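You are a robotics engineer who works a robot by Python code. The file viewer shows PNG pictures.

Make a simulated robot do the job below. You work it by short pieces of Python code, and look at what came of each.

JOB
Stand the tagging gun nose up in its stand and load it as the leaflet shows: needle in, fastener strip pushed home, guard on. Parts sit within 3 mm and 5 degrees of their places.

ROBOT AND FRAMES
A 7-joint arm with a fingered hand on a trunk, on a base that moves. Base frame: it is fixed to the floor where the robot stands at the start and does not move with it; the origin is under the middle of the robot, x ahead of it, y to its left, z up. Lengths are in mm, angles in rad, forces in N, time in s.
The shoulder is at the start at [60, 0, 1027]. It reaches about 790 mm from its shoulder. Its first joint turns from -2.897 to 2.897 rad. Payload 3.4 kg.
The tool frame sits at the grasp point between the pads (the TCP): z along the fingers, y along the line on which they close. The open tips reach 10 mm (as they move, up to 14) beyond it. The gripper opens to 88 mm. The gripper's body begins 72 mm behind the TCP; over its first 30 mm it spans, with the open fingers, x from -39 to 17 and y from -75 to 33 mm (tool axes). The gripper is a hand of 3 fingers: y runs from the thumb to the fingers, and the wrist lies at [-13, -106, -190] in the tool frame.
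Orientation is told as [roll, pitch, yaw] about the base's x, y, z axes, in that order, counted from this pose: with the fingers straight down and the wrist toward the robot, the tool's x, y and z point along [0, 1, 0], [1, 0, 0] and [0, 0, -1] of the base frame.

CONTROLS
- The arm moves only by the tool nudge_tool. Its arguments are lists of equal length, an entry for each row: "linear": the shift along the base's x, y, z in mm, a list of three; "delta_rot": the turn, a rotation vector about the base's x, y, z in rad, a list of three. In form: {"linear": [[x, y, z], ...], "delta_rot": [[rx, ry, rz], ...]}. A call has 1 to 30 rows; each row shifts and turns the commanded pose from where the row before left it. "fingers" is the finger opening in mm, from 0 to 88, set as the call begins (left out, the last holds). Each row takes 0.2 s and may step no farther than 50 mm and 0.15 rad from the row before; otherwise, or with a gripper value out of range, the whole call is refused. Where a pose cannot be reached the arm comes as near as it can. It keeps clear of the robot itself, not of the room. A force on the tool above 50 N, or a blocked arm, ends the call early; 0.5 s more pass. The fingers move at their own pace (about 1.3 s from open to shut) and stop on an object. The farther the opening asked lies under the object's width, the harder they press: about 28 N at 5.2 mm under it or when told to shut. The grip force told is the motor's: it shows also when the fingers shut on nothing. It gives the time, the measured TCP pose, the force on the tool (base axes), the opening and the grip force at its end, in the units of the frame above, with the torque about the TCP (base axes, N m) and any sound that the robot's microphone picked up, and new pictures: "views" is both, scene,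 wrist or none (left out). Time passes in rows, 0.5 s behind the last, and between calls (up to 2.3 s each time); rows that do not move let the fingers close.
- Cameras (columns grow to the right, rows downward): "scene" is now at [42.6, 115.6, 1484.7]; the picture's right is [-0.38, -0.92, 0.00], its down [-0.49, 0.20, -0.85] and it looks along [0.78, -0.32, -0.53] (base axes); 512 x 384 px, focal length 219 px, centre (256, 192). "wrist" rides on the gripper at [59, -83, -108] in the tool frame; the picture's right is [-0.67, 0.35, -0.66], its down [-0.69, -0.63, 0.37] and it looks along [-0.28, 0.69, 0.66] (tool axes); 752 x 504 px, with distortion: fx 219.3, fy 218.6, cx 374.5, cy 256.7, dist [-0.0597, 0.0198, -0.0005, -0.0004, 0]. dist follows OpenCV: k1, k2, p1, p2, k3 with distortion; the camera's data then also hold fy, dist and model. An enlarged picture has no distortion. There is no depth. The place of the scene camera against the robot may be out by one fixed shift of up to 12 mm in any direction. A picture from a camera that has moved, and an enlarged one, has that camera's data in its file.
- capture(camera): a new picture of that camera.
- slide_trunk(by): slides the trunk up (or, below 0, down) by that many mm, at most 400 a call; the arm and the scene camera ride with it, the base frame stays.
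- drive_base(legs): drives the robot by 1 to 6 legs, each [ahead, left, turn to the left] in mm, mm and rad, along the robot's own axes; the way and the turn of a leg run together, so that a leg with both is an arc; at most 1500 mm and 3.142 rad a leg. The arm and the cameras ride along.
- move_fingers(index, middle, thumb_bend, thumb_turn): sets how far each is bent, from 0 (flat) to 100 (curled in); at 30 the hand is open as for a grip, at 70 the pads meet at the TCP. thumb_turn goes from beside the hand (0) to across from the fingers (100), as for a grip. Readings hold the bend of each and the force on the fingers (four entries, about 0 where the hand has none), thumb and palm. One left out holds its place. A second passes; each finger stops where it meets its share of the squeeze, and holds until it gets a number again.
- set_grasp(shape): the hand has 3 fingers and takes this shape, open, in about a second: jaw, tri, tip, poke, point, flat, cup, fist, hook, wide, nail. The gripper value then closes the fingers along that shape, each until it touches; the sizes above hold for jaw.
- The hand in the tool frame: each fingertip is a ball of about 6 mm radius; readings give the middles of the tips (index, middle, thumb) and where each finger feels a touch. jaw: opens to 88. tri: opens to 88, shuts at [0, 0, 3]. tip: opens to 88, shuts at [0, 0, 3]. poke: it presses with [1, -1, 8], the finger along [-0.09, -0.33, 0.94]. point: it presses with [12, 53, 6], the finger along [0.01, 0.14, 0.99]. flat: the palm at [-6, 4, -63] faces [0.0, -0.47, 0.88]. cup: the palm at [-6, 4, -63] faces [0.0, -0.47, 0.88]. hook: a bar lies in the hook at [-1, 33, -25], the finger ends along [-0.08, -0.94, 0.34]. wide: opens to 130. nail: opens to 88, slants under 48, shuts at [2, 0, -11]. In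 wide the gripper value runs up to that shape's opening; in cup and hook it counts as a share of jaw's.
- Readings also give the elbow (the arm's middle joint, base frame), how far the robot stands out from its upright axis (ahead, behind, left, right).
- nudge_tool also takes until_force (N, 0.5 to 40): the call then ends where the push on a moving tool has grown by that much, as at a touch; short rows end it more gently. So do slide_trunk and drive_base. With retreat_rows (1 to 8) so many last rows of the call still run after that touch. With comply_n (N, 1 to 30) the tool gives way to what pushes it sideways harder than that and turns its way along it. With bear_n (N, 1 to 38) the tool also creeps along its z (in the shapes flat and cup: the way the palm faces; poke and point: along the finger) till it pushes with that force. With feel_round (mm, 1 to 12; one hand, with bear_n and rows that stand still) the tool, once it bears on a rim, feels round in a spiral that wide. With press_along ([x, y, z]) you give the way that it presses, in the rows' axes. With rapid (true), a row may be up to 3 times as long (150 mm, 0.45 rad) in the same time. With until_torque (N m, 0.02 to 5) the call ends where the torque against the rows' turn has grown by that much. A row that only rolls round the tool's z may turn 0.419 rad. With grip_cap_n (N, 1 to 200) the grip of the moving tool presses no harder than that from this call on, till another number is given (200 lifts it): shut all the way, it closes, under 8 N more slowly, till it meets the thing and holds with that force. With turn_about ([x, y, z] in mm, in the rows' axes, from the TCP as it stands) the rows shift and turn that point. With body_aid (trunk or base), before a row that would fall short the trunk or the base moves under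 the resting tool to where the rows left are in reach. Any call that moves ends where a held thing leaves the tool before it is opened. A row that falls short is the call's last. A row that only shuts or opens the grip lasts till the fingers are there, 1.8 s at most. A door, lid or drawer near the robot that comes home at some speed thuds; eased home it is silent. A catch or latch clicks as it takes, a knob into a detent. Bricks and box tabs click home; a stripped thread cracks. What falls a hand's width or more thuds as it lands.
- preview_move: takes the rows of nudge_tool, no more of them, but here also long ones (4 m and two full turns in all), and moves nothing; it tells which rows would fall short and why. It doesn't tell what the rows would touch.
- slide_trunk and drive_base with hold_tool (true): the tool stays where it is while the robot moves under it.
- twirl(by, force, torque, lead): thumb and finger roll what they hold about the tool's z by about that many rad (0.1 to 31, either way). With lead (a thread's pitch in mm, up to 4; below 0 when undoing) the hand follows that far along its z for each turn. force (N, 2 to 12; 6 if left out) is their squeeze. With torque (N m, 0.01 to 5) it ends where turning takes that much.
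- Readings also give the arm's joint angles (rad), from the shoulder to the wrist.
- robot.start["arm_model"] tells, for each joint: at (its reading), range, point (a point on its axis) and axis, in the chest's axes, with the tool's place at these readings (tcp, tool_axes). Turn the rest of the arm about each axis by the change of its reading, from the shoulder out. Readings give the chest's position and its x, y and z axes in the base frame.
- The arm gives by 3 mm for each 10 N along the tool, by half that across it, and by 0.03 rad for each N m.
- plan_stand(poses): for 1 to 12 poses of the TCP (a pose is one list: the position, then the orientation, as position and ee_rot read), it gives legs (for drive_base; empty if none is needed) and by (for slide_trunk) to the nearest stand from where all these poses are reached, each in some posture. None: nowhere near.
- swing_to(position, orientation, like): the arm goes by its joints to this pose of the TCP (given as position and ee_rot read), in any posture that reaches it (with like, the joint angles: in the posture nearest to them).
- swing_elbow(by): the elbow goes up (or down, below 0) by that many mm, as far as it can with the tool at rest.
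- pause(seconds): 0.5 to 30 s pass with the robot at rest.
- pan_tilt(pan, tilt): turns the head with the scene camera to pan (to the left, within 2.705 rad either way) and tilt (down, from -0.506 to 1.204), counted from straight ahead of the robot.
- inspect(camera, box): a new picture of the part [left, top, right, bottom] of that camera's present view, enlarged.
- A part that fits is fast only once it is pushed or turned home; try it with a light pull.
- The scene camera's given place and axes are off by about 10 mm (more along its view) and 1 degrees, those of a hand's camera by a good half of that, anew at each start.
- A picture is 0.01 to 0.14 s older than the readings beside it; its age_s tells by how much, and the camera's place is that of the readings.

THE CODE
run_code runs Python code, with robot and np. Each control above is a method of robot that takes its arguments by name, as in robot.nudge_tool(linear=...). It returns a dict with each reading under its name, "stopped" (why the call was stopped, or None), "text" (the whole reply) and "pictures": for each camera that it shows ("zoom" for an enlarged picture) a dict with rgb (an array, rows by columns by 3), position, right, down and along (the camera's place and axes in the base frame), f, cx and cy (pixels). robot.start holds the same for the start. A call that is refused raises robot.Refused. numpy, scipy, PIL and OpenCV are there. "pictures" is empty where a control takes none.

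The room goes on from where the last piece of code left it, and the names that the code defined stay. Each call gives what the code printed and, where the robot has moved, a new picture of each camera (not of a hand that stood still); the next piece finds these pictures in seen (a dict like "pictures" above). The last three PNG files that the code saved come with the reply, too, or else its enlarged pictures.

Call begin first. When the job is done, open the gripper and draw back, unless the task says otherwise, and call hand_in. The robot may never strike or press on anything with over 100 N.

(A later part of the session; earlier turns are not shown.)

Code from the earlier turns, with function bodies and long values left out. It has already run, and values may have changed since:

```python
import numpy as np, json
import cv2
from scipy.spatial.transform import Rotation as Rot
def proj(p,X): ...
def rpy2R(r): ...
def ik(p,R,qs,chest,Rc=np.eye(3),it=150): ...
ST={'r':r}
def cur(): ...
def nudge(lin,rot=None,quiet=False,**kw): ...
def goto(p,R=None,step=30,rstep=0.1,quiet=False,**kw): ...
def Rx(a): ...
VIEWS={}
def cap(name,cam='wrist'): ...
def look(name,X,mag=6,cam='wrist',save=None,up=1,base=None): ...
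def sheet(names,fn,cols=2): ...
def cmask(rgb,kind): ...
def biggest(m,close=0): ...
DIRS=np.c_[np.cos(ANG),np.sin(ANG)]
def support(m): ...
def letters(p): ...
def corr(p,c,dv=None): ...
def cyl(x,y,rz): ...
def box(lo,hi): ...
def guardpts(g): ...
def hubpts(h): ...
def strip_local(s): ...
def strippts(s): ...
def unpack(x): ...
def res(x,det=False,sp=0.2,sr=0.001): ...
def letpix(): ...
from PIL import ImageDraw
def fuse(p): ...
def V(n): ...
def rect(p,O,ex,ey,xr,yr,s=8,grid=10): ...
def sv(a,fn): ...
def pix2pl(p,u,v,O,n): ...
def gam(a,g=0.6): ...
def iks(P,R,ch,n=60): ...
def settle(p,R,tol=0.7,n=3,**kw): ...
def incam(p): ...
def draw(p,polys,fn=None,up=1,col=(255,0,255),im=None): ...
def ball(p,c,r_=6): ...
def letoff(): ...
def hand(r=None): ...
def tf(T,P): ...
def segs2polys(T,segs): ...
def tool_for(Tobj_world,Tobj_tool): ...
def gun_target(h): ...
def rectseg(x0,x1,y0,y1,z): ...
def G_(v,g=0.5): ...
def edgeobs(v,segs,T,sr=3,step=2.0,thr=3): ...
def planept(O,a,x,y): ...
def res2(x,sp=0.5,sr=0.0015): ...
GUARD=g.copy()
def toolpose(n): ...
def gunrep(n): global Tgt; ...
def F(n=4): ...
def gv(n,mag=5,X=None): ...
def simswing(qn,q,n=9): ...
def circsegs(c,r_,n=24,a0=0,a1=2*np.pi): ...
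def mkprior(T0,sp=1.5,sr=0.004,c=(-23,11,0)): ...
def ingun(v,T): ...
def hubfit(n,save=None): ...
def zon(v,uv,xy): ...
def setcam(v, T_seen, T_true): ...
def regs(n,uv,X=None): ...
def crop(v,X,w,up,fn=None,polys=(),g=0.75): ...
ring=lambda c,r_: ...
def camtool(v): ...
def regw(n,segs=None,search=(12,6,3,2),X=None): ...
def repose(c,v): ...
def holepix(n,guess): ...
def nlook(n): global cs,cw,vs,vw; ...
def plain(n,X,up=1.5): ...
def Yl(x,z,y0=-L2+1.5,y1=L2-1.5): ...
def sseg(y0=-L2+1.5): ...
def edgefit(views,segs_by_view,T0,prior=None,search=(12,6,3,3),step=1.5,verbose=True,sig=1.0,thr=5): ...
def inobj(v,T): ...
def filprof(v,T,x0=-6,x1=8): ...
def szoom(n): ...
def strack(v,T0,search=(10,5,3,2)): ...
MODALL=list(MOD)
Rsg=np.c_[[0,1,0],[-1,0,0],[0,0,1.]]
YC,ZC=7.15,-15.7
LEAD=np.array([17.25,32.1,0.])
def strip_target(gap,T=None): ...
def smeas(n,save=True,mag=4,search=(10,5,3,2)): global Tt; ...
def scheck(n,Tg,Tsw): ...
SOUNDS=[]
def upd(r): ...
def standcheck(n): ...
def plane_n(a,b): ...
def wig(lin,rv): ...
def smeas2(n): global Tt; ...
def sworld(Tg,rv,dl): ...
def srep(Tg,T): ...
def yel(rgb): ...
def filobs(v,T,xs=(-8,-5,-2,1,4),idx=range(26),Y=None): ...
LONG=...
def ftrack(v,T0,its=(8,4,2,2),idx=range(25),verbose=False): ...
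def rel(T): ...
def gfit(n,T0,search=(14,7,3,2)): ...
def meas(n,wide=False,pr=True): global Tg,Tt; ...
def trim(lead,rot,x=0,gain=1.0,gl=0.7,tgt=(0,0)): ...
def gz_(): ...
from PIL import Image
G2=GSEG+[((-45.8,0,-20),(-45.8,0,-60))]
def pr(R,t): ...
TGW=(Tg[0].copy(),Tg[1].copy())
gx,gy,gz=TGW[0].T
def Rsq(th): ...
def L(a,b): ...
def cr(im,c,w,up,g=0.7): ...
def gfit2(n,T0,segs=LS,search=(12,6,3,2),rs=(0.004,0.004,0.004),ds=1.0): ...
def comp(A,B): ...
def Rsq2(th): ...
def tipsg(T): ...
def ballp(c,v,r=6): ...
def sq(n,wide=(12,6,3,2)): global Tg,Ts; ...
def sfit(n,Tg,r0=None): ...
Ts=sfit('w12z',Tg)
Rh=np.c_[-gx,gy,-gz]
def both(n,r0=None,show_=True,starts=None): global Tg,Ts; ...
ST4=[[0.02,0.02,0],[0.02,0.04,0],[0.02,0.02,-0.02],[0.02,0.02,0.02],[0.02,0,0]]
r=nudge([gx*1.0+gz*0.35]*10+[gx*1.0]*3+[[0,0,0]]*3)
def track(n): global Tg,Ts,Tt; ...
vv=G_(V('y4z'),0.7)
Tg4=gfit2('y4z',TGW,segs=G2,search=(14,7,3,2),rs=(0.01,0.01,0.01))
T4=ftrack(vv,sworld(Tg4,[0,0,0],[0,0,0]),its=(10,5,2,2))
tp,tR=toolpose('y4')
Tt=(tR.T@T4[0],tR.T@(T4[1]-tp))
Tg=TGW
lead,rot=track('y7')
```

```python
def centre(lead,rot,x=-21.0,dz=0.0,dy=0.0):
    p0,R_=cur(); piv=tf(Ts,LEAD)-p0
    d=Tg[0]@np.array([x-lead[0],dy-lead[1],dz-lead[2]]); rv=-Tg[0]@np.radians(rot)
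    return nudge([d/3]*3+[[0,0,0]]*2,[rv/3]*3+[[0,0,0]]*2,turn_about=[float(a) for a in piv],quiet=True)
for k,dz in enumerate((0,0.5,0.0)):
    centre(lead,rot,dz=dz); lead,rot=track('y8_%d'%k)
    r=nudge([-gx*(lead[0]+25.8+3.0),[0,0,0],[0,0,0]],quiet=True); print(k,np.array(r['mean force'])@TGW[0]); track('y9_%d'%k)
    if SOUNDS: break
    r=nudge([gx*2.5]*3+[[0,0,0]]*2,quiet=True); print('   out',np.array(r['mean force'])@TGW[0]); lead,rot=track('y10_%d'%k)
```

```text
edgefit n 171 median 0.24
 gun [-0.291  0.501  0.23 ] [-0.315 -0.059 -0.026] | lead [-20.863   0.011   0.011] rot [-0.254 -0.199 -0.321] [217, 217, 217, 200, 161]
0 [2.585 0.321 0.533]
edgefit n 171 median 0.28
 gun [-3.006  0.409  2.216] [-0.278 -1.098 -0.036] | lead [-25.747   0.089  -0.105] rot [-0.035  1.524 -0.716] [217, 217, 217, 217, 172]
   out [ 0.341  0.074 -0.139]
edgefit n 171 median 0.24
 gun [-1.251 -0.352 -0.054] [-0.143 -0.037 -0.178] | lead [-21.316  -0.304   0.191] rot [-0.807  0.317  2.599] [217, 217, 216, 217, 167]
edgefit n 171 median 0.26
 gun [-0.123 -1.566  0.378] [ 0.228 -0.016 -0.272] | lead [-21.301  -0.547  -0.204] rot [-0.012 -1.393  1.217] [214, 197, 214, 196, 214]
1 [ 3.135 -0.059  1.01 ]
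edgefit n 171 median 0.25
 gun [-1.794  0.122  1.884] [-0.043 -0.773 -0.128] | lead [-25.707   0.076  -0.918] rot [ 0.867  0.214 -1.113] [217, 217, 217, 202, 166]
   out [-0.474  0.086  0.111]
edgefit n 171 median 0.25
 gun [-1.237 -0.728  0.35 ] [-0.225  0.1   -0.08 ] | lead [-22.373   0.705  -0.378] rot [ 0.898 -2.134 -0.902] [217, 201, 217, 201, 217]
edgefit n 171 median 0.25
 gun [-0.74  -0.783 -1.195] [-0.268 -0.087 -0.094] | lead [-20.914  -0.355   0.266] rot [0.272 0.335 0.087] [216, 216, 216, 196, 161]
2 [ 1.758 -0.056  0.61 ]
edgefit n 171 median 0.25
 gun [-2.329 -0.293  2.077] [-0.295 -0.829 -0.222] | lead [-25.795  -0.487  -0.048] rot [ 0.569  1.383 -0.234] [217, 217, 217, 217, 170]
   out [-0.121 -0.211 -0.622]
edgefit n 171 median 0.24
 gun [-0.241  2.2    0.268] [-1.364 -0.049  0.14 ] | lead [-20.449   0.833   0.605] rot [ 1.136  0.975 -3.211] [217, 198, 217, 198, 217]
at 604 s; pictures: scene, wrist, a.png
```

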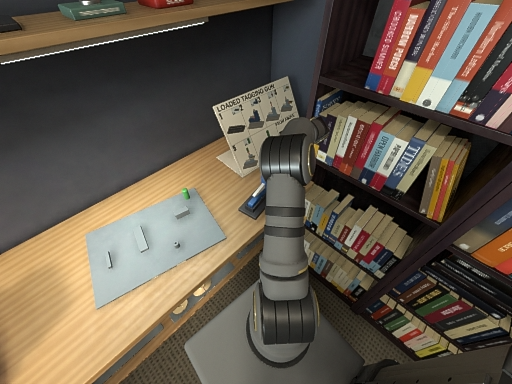

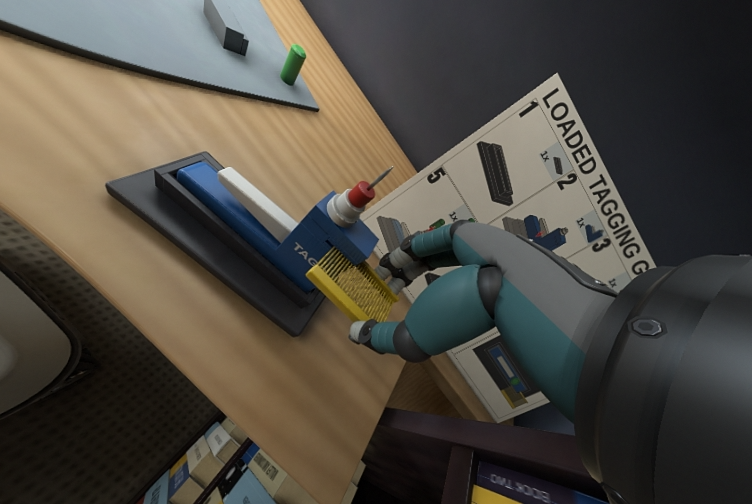

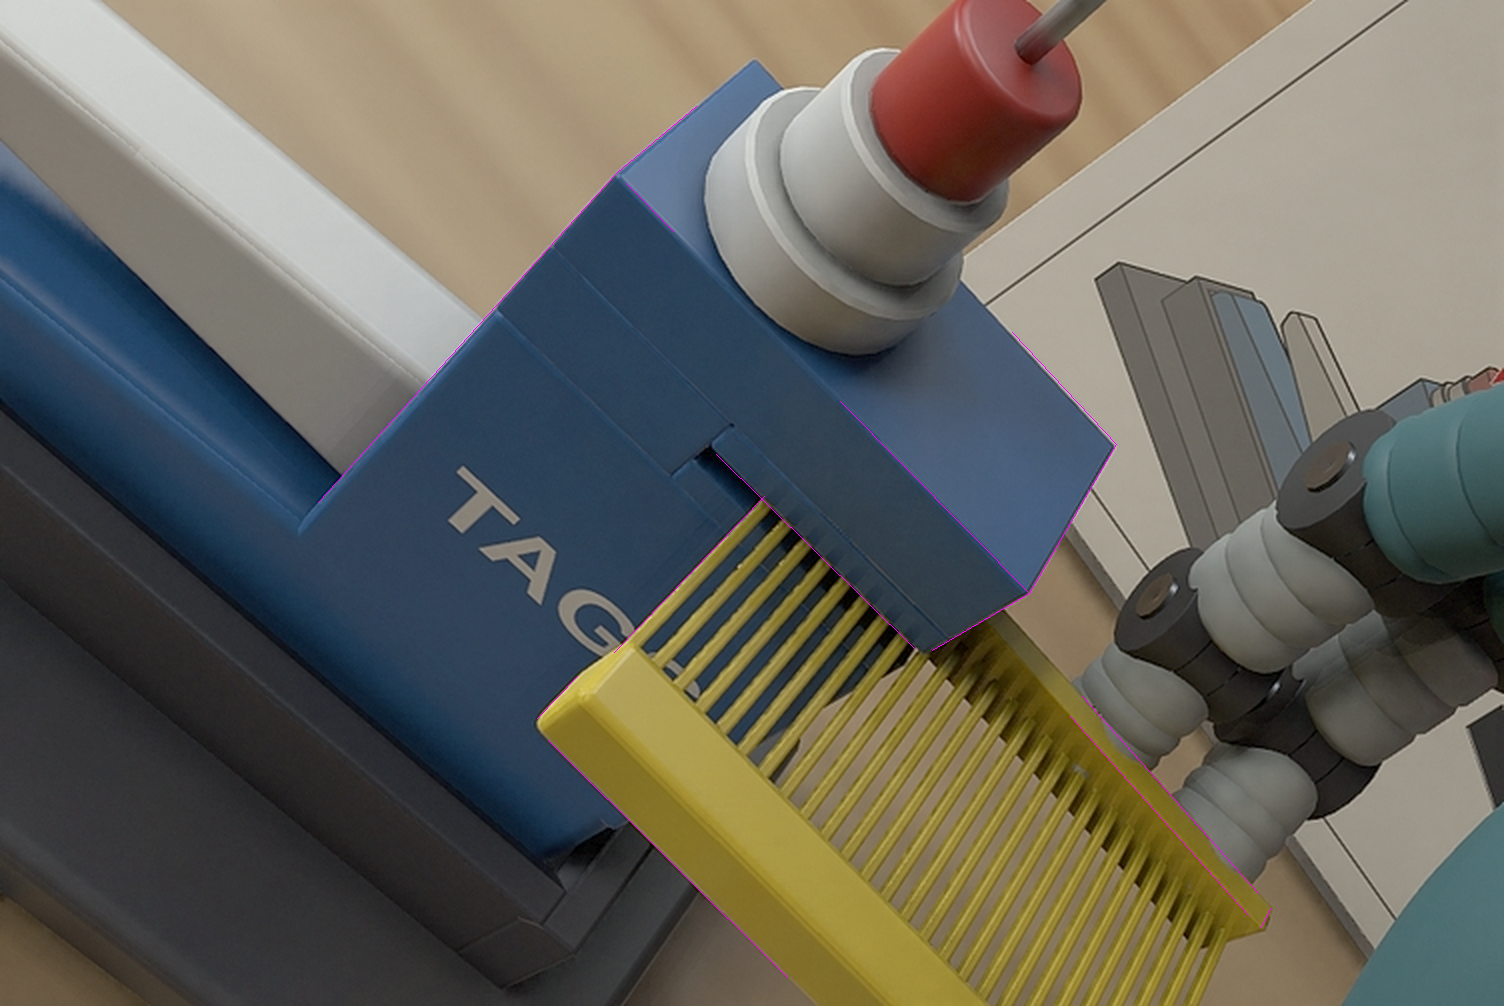

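```python
nudge([-gy*0.6]*2+[[0,0,0]]*2,quiet=True); lead,rot=track('z1')
centre(lead,rot*0.7,x=-23.5); lead,rot=track('z2')
r=nudge([-gx*0.6]*6+[[0,0,0]]*3,quiet=True); print(np.array(r['mean force'])@TGW[0]); lead,rot=track('z3')
r=nudge([[0,0,0]]*5,grip_cap_n=5,fingers=0); print(np.array(r['mean force'])@TGW[0]); lead,rot=track('z4')
```

```text
edgefit n 171 median 0.25
 gun [ 0.365 -0.375 -0.448] [-0.462 -0.062 -0.165] | lead [-20.087   0.415   0.554] rot [ 0.017  0.581 -2.313] [217, 217, 158, 217, 158]
edgefit n 171 median 0.24
 gun [-0.086 -1.12   0.567] [ 0.28  -0.01  -0.111] | lead [-23.453  -0.305  -0.422] rot [-1.427  0.627  1.014] [217, 217, 163, 217, 163]
[ 1.362  0.173 -0.509]
edgefit n 171 median 0.24
 gun [-0.536 -0.639  0.381] [ 0.021  0.011 -0.159] | lead [-25.787  -0.34    0.056] rot [-1.017  1.009  0.889] [217, 217, 217, 203, 176]
t 608.9 stopped: None position=[658.6, -438.2, 903.4] ee_rot=[-0.004, 0.02, 0.302] ft_force=[0.7, -1.3, 0.7] moment=[0.03, -0.02, -0.04] gripper_width=31.8 grip_force=5.2
   >> touch: [[8.1, 17.0, 3.5], [-7.9, 17.5, 3.0], [-0.6, -19.7, 1.7]]
[ 1.533  0.113 -0.029]
edgefit n 171 median 0.25
 gun [-0.907 -2.327  0.842] [ 1.04  -0.238 -0.161] | lead [-25.725  -0.359   0.023] rot [-1.872  1.663  1.988] [217, 217, 217, 204, 177]
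at 609 s; pictures: scene, wrist, a.png
```

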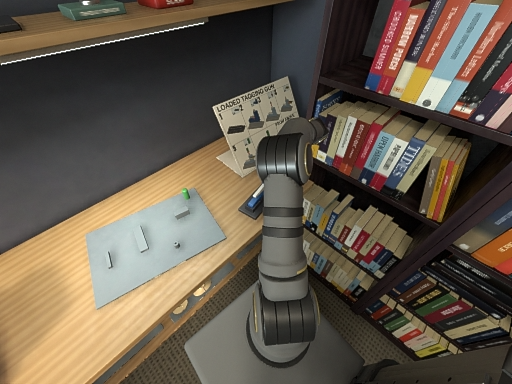

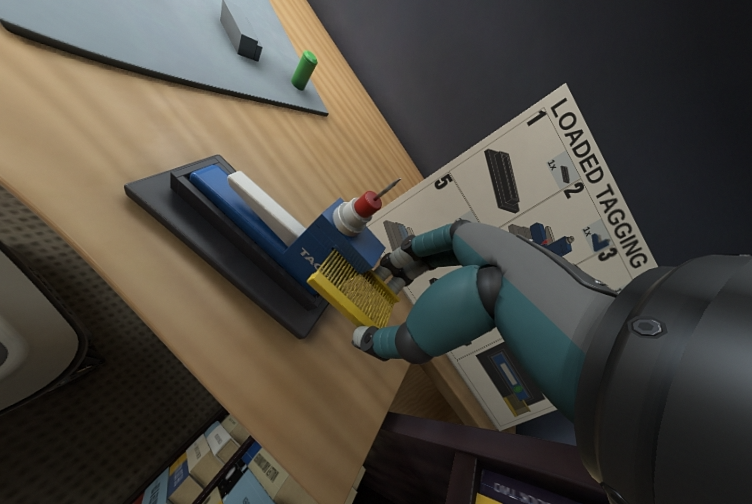

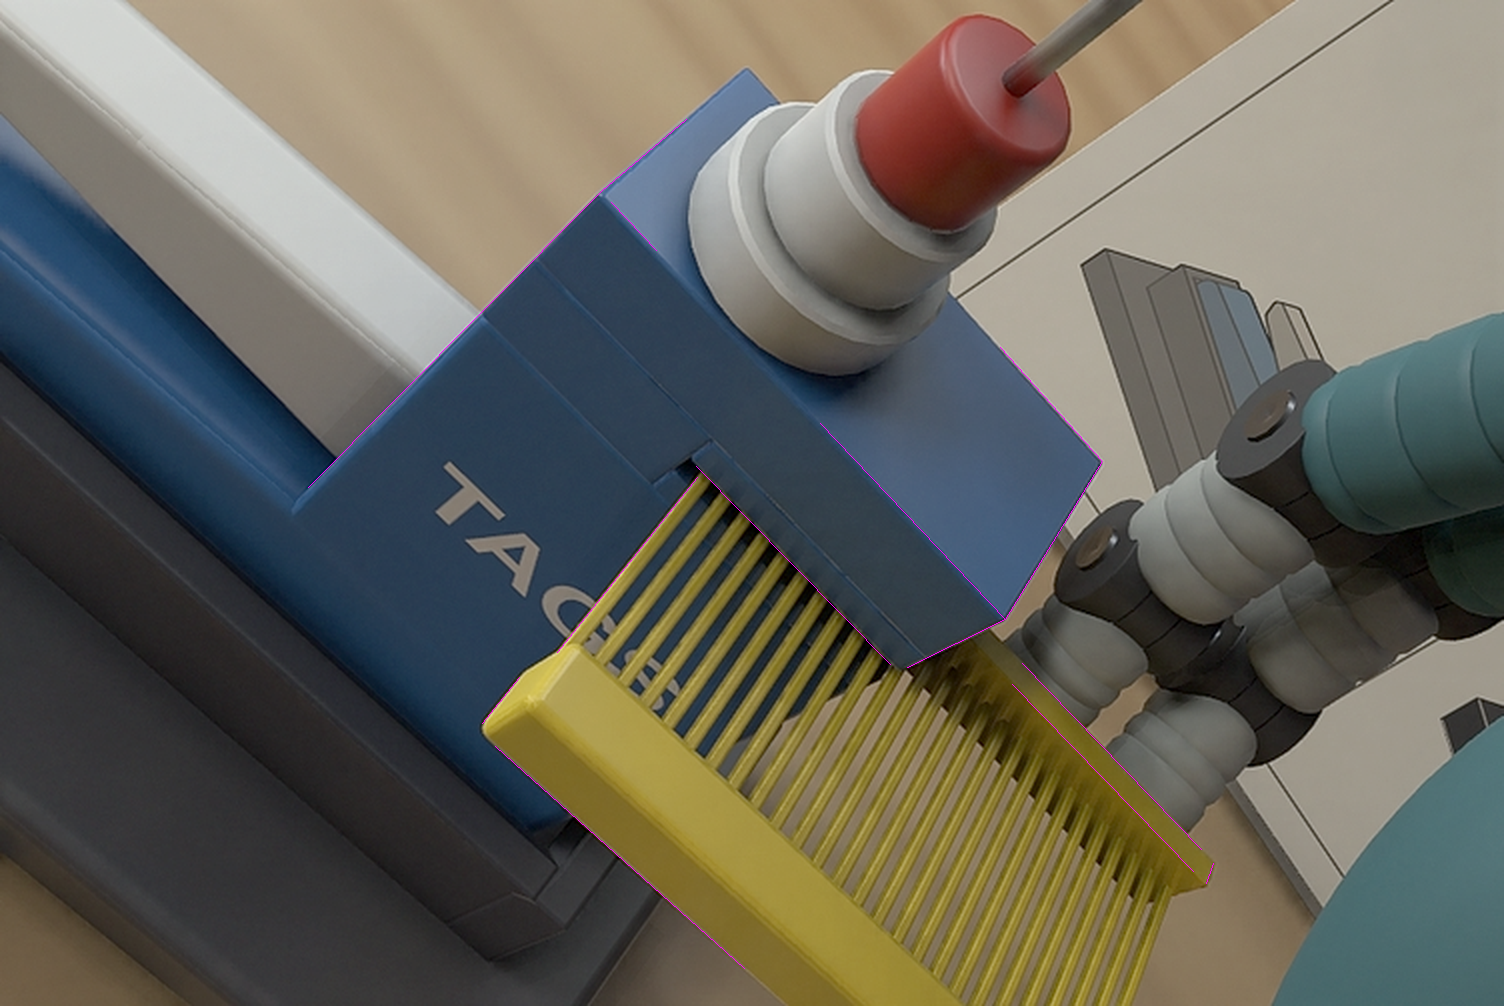

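```python
r=nudge([gy*0.5]*3+[[0,0,0]]*3,quiet=True); print(np.array(r['mean force'])@TGW[0]); track('z5')
r=nudge([[0,0,0]]*6,fingers=56); hand(r); lead,rot=both('z6')
```

```text
[1.357 0.416 0.563]
edgefit n 171 median 0.22
 gun [-0.574 -1.357  0.126] [ 0.248  0.017 -0.015] | lead [-25.672  -0.322   0.113] rot [-0.915  2.468  1.478] [217, 205, 217, 202, 217]
t 612.6 stopped: None position=[659.8, -439.3, 902.8] ee_rot=[-0.004, 0.02, 0.303] ft_force=[-0.1, 0.0, -0.7] moment=[-0.01, 0.08, 0.0] gripper_width=59.9 grip_force=0.1
  tips [[6.9, 33.7, 4.5], [-7.6, 34.0, 2.6], [-0.1, -34.7, 2.7]] forces [0.1, 0.0, 0.0, 0.0, 0.0, 0.0] bend [44.0, 45.0, 43.0, 99.0]
edgefit n 171 median 0.25
 gun [-0.526 -0.548  0.017] [-0.238  0.067 -0.015] | strip lead [-25.482  -0.094   0.74 ] rot [9.749 1.002 0.209] total 9.8 score [217, 217, 217, 201, 195]
at 613 s; pictures: scene, wrist, a.png
```

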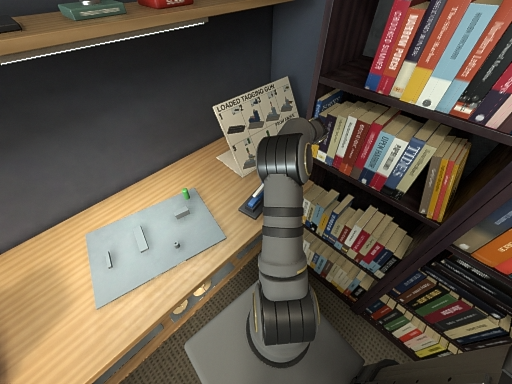

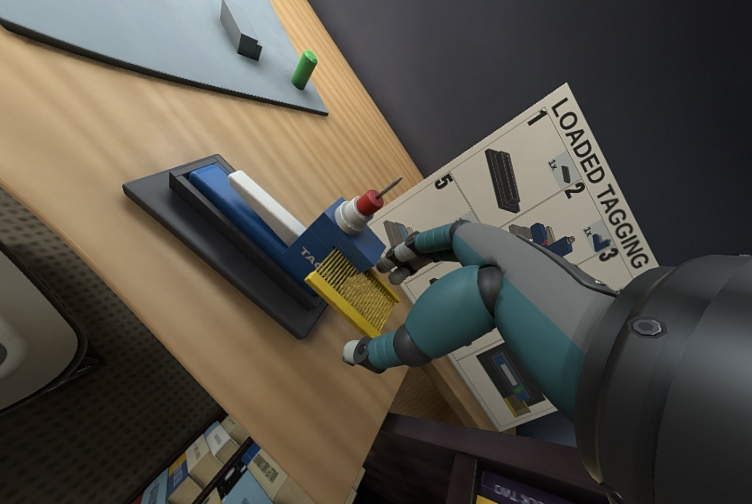

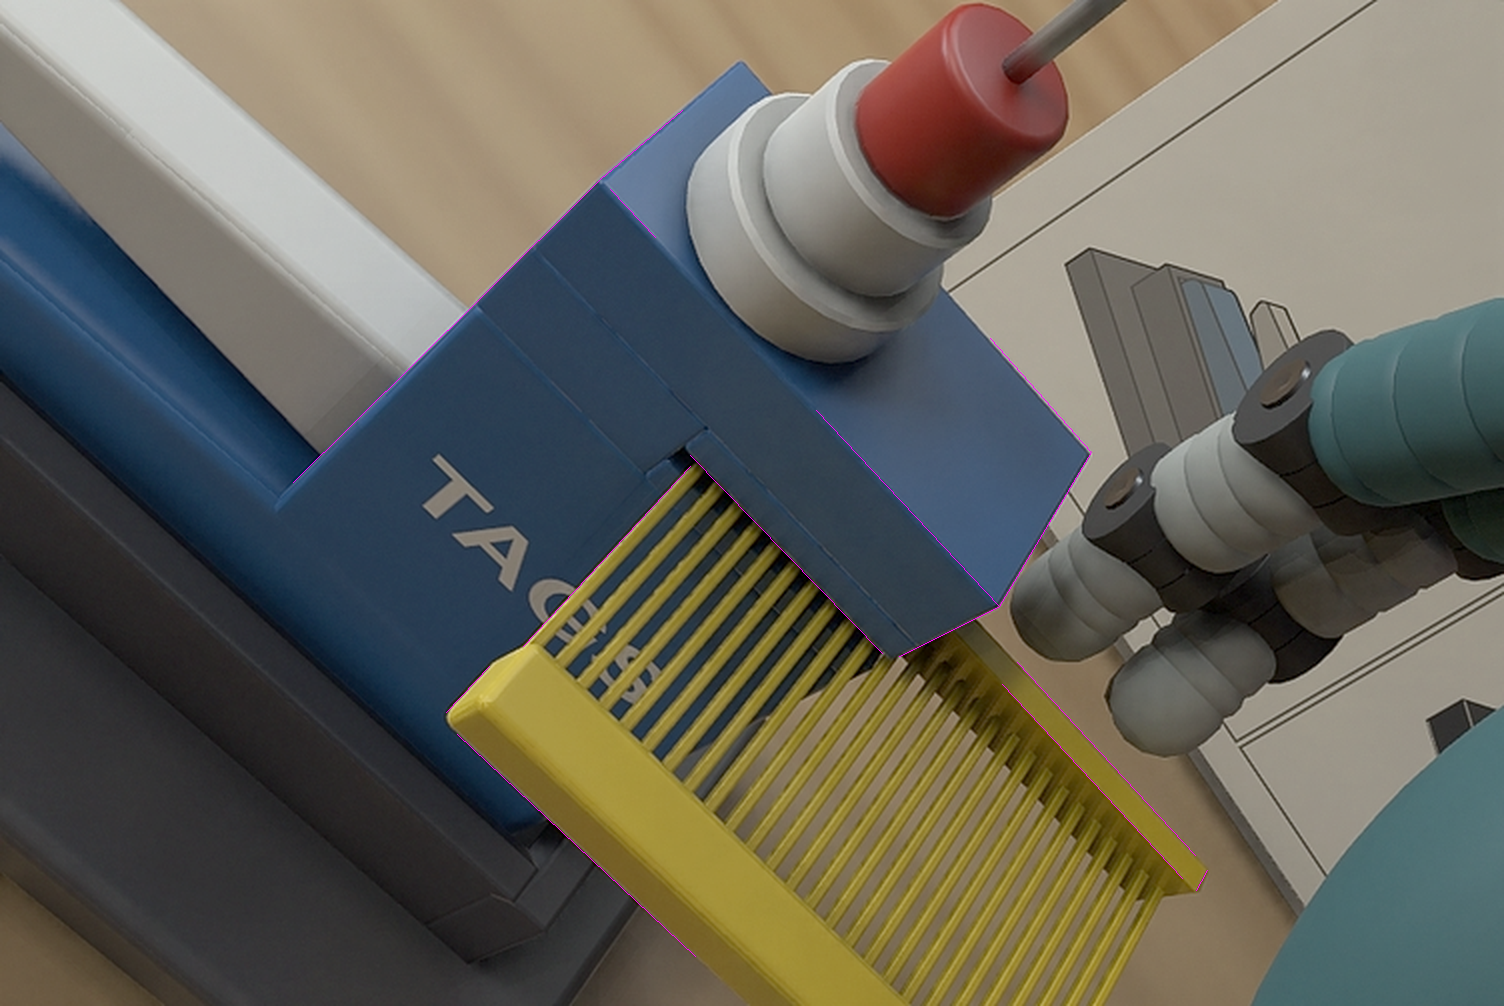

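```python
TGW=(Tg[0].copy(),Tg[1].copy()); TSW=Ts; gx,gy,gz=TGW[0].T
nudge([gx*0.8+[0,0,6]]*5+[[0,0,0]],until_force=3,quiet=True)
p0,R_=cur(); goto(p0+[0,0,90],Rh,step=20)
print(GUARD); print(DIRS.shape)
ch=np.array(ST['r']['chest position']); qn=np.array(ST['r']['joint angles'])
for yaw in (-0.3,0,0.3,0.6,0.9):
    R=rpy2R([0,0,yaw]) if True else None
    q=qn.copy()
    for P in ([700,-300,1020],[800,-180,980],[845.7,-133.8,920],[845.7,-133.8,847]):
        q,e,_=ik(np.array(P,float),R,q,ch)
    print(yaw,q.round(2),round(e,4))
```

```text
t 615.8 stopped: None position=[661.2, -442.6, 1024.7] ee_rot=[0.003, 0.006, 0.26] ft_force=[0.2, 0.2, 0.1] moment=[0.03, -0.03, -0.02] gripper_width=59.9 grip_force=0.1 joint angles=[0.627, 0.59, -0.538, 1.201, 0.937, 1.349, -1.511] elbow=[419.9, -200.6, 1225.0]
[ 845.691 -133.82   807.445  854.556   10.399    2.253]
(24, 2)
-0.3 [-0.26  0.7  -0.41  1.61  0.27  0.25  0.08] 0.0
0 [-0.06  0.68 -0.24  1.6   0.75  0.29 -0.74] 0.0
0.3 [ 0.03  0.72 -0.21  1.53  0.98  0.49 -1.24] 0.0
0.6 [ 0.09  0.8  -0.22  1.39  1.    0.74 -1.5 ] 0.0
0.9 [ 0.14  0.91 -0.22  1.19  0.95  0.99 -1.67] 0.0
at 616 s; pictures: scene, wrist
```

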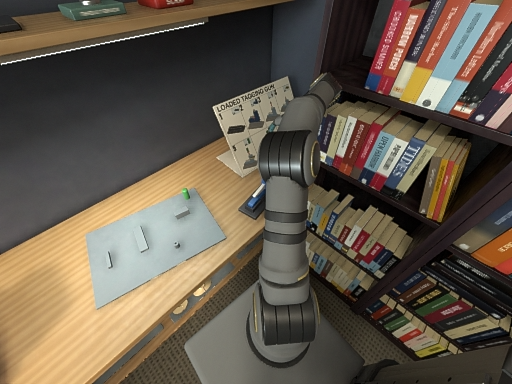

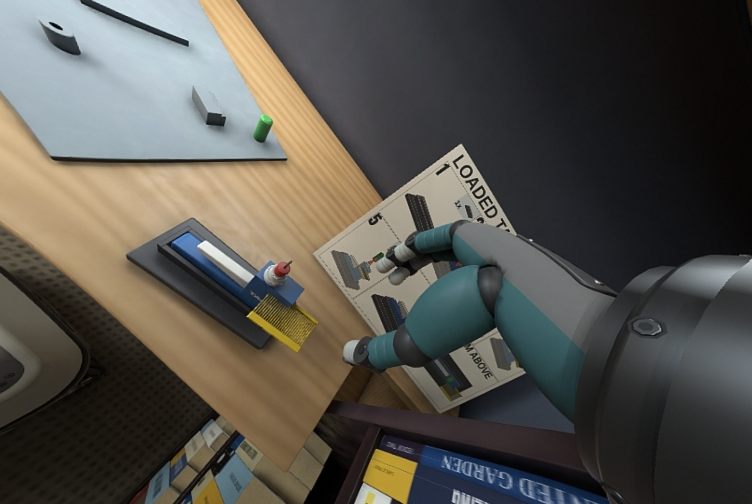

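```python
Rk=rpy2R([0,0,0.6])
goto([690,-230,1020],rpy2R([0,0,0.45]),step=30,quiet=True)
goto([845.7,-133.8,930],Rk,step=25)
def gsil(n,g0,free=(0,1),frame='world'):
    v=V(n) if frame=='world' else incam(VIEWS[n])
    m=biggest(cmask(v['rgb'],'green'),2); s=support(m)
    return v,m,s
p=cap('k1'); z=look('k1z',[845.7,-133.8,835],6,base=p)
v,m,s=gsil('k1z',GUARD)
pts=proj(v,guardpts(GUARD)); print(((pts@DIRS.T).max(0)-s).round(1))
hull=cv2.convexHull(pts.astype('f4'))[:,0]
I=Image.fromarray(gam(v['rgb'],0.8)).resize((1504,1008)); d=ImageDraw.Draw(I); d.line([tuple(a*2) for a in np.vstack([hull,hull[:1]])],fill=(255,0,255)); I.save('a.png')
```

```text
t 620.3 stopped: None position=[844.9, -136.6, 928.5] ee_rot=[-0.003, -0.001, 0.604] ft_force=[0.6, 0.4, -0.2] moment=[-0.01, -0.01, 0.0] gripper_width=59.9 grip_force=0.0 joint angles=[0.065, 0.668, -0.271, 1.335, 0.874, 0.88, -1.333] elbow=[482.3, -110.7, 1210.8]
[ 0.2  0.1  0.8  1.3  1.8  5.9  4.7  2.7  2.1  1.2  0.8  0.2 -0.2 -1.  -1.7 -2.4 -2.4 -3.7 -3.3 -3.4 -3.  -2.3 -1.6 -0.8]
at 620 s; pictures: scene, wrist, a.png
```

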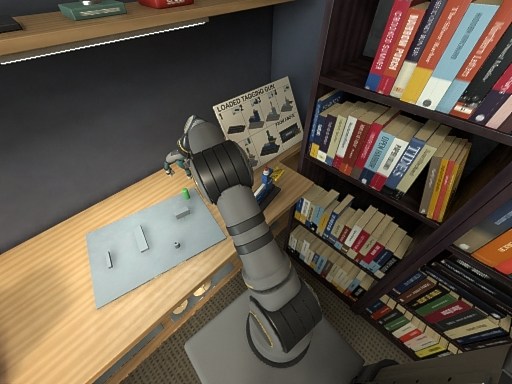

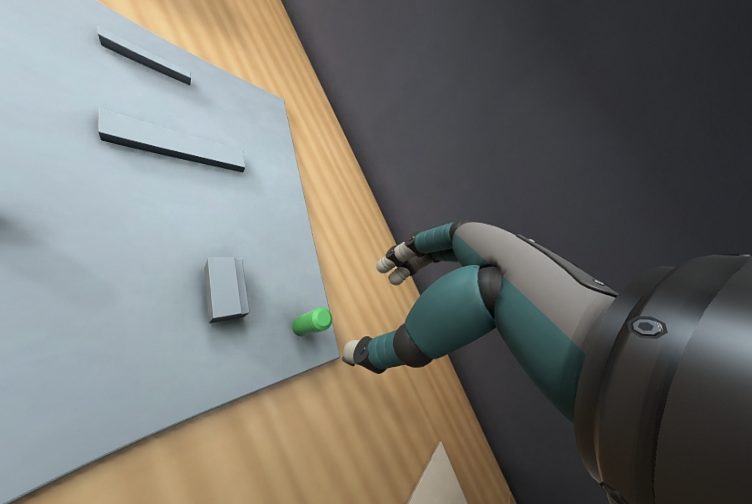

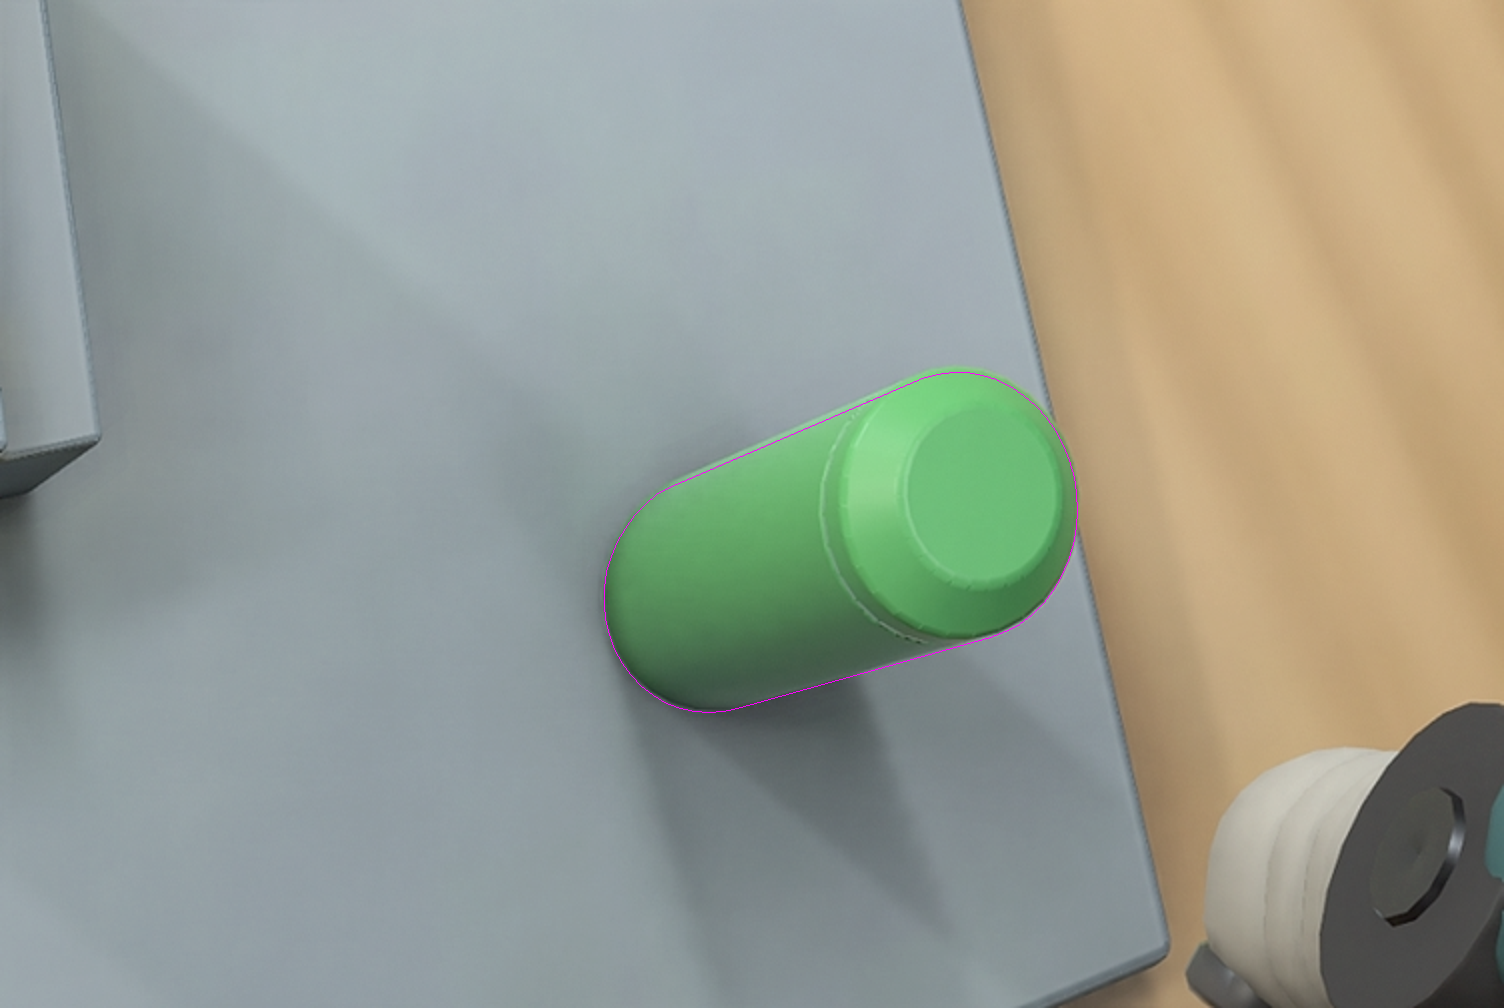

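```python
r=nudge([[0,0,0]]*4,fingers=42,grip_cap_n=7,quiet=True)
Pk=np.array([845.9,-133.5,846.0])
goto(Pk+[0,0,30],Rk,step=12,quiet=True); settle(Pk+[0,0,30],Rk)
goto(Pk,Rk,step=5,until_force=2,quiet=True); settle(Pk,Rk); hand()
def gfit_tool(n,x0,fixz=True,pr=True,tilt_sig=0.1):
    # guard pose in the tool frame: x,y,z of its mouth's centre, tilts about tool x and y
    v=incam(VIEWS[n]); m=biggest(cmask(v['rgb'],'green'),2); s=support(m)
    L=GUARD[3]-GUARD[2]; P=cyl(0,0,[(10.4,0),(10.4,-(L-2.6)),(7.4,-L)])
    def pts(x): return P@Rot.from_rotvec([x[3],x[4],0]).as_matrix().T+x[:3]
    return v,m,s,pts
p=cap('k2'); z=look('k2z',[845.7,-133.8,835],5,base=p)
v=V('k2z'); pts=proj(v,guardpts(GUARD)); hull=cv2.convexHull(pts.astype('f4'))[:,0]
I=Image.fromarray(gam(v['rgb'],0.8)).resize((1504,1008)); d=ImageDraw.Draw(I); d.line([tuple(a*2) for a in np.vstack([hull,hull[:1]])],fill=(255,0,255)); I.save('a.png')
tp,tR=toolpose('k2'); print((np.array([*GUARD[:2],GUARD[2]])-tp)@tR)
```

```text
t 625.2 stopped: None position=[846.5, -132.9, 877.0] ee_rot=[-0.003, -0.005, 0.597] ft_force=[0.0, -0.1, -0.5] moment=[0.02, 0.02, -0.01] gripper_width=41.8 grip_force=0.0
t 629.1 stopped: None position=[845.1, -133.8, 846.2] ee_rot=[-0.006, -0.004, 0.607] ft_force=[0.6, -0.4, -0.2] moment=[-0.01, -0.02, 0.02] gripper_width=41.8 grip_force=0.1
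  tips [[7.8, 26.3, 3.5], [-7.2, 26.7, 2.9], [0.4, -26.9, 2.9]] forces [0.0, 0.1, 0.0, 0.0, 0.0, 0.1] bend [51.0, 51.0, 51.0, 100.0]
[-0.284  0.294 38.483]
at 629 s; pictures: scene, wrist, a.png
```

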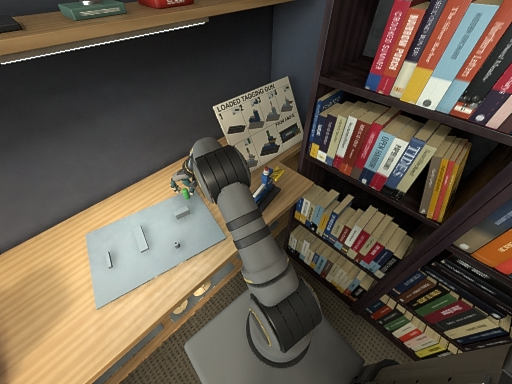

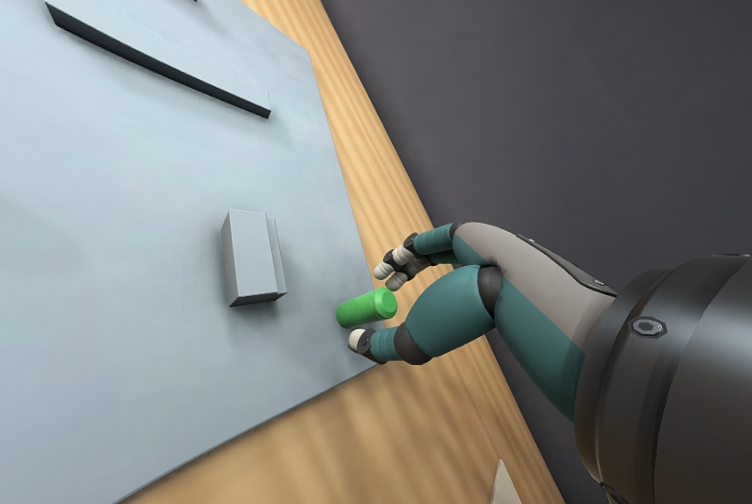

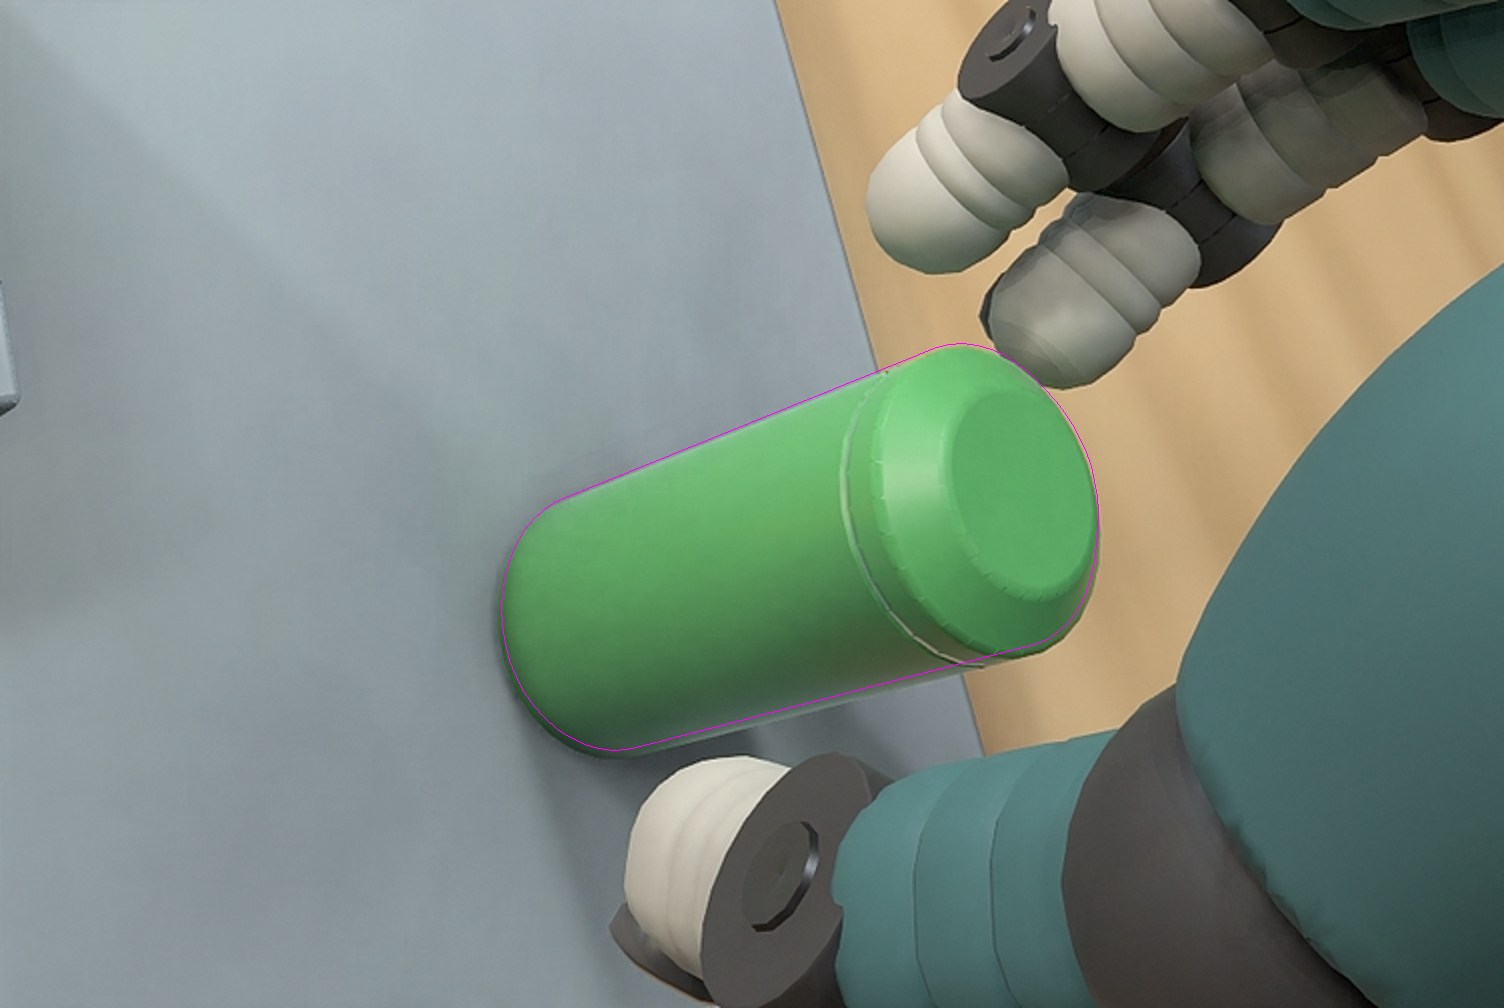

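```python
r=nudge([[0,0,0]]*10,fingers=0,grip_cap_n=7); hand(r)
p=cap('k3'); z=look('k3z',[845.7,-133.8,835],5,base=p,save='b.png',up=1.5)
r=nudge([[0,0,4]]*3+[[0,0,10]]*3+[[0,0,0]]*2); hand(r)
GB=[int(376-75),int(305-50),int(376+75),int(305+50)]
def gzoom(n,box=None):
    z=robot.inspect(camera='wrist',box=box or GB)['pictures']['zoom']; z['tool']=cur(); z['cam']='wrist'; VIEWS[n]=z; return incam(z)
v=gzoom('k4z'); sv(np.array(Image.fromarray(gam(v['rgb'],0.8)).resize((1504,1008))),'a.png')
```

```text
t 632.5 stopped: None position=[845.2, -133.8, 846.5] ee_rot=[-0.006, -0.005, 0.607] ft_force=[-0.6, -0.1, 0.9] moment=[0.0, -0.02, 0.01] gripper_width=13.4 grip_force=7.2
   >> touch: [[4.9, 8.0, 3.2], [-5.4, 8.7, 3.0], [-0.8, -10.1, 3.2]]
  tips [[7.4, 12.1, 3.1], [-7.4, 12.8, 3.5], [2.0, -14.3, 2.2]] forces [2.6, 4.8, 0.2, 0.0, 7.0, 0.0] bend [65.0, 64.0, 64.0, 100.0]
   touch [[4.9, 8.0, 3.2], [-5.4, 8.7, 3.0], [-0.8, -10.1, 3.2]]
t 634.4 stopped: None position=[847.3, -132.2, 889.3] ee_rot=[-0.006, -0.004, 0.607] ft_force=[0.1, 0.3, -0.2] moment=[0.01, -0.02, 0.0] gripper_width=13.5 grip_force=7.2
   >> touch: [[6.9, 8.6, 2.0], [-6.1, 9.5, 3.3], [0.1, -10.5, 2.8]]
  tips [[7.4, 12.1, 3.1], [-7.1, 12.6, 3.4], [1.2, -15.4, 3.0]] forces [2.5, 5.1, 0.0, 0.1, 7.3, 0.1] bend [65.0, 64.0, 64.0, 100.0]
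   touch [[6.9, 8.6, 2.0], [-6.1, 9.5, 3.3], [0.1, -10.5, 2.8]]
at 634 s; pictures: scene, wrist, b.png, a.png
```

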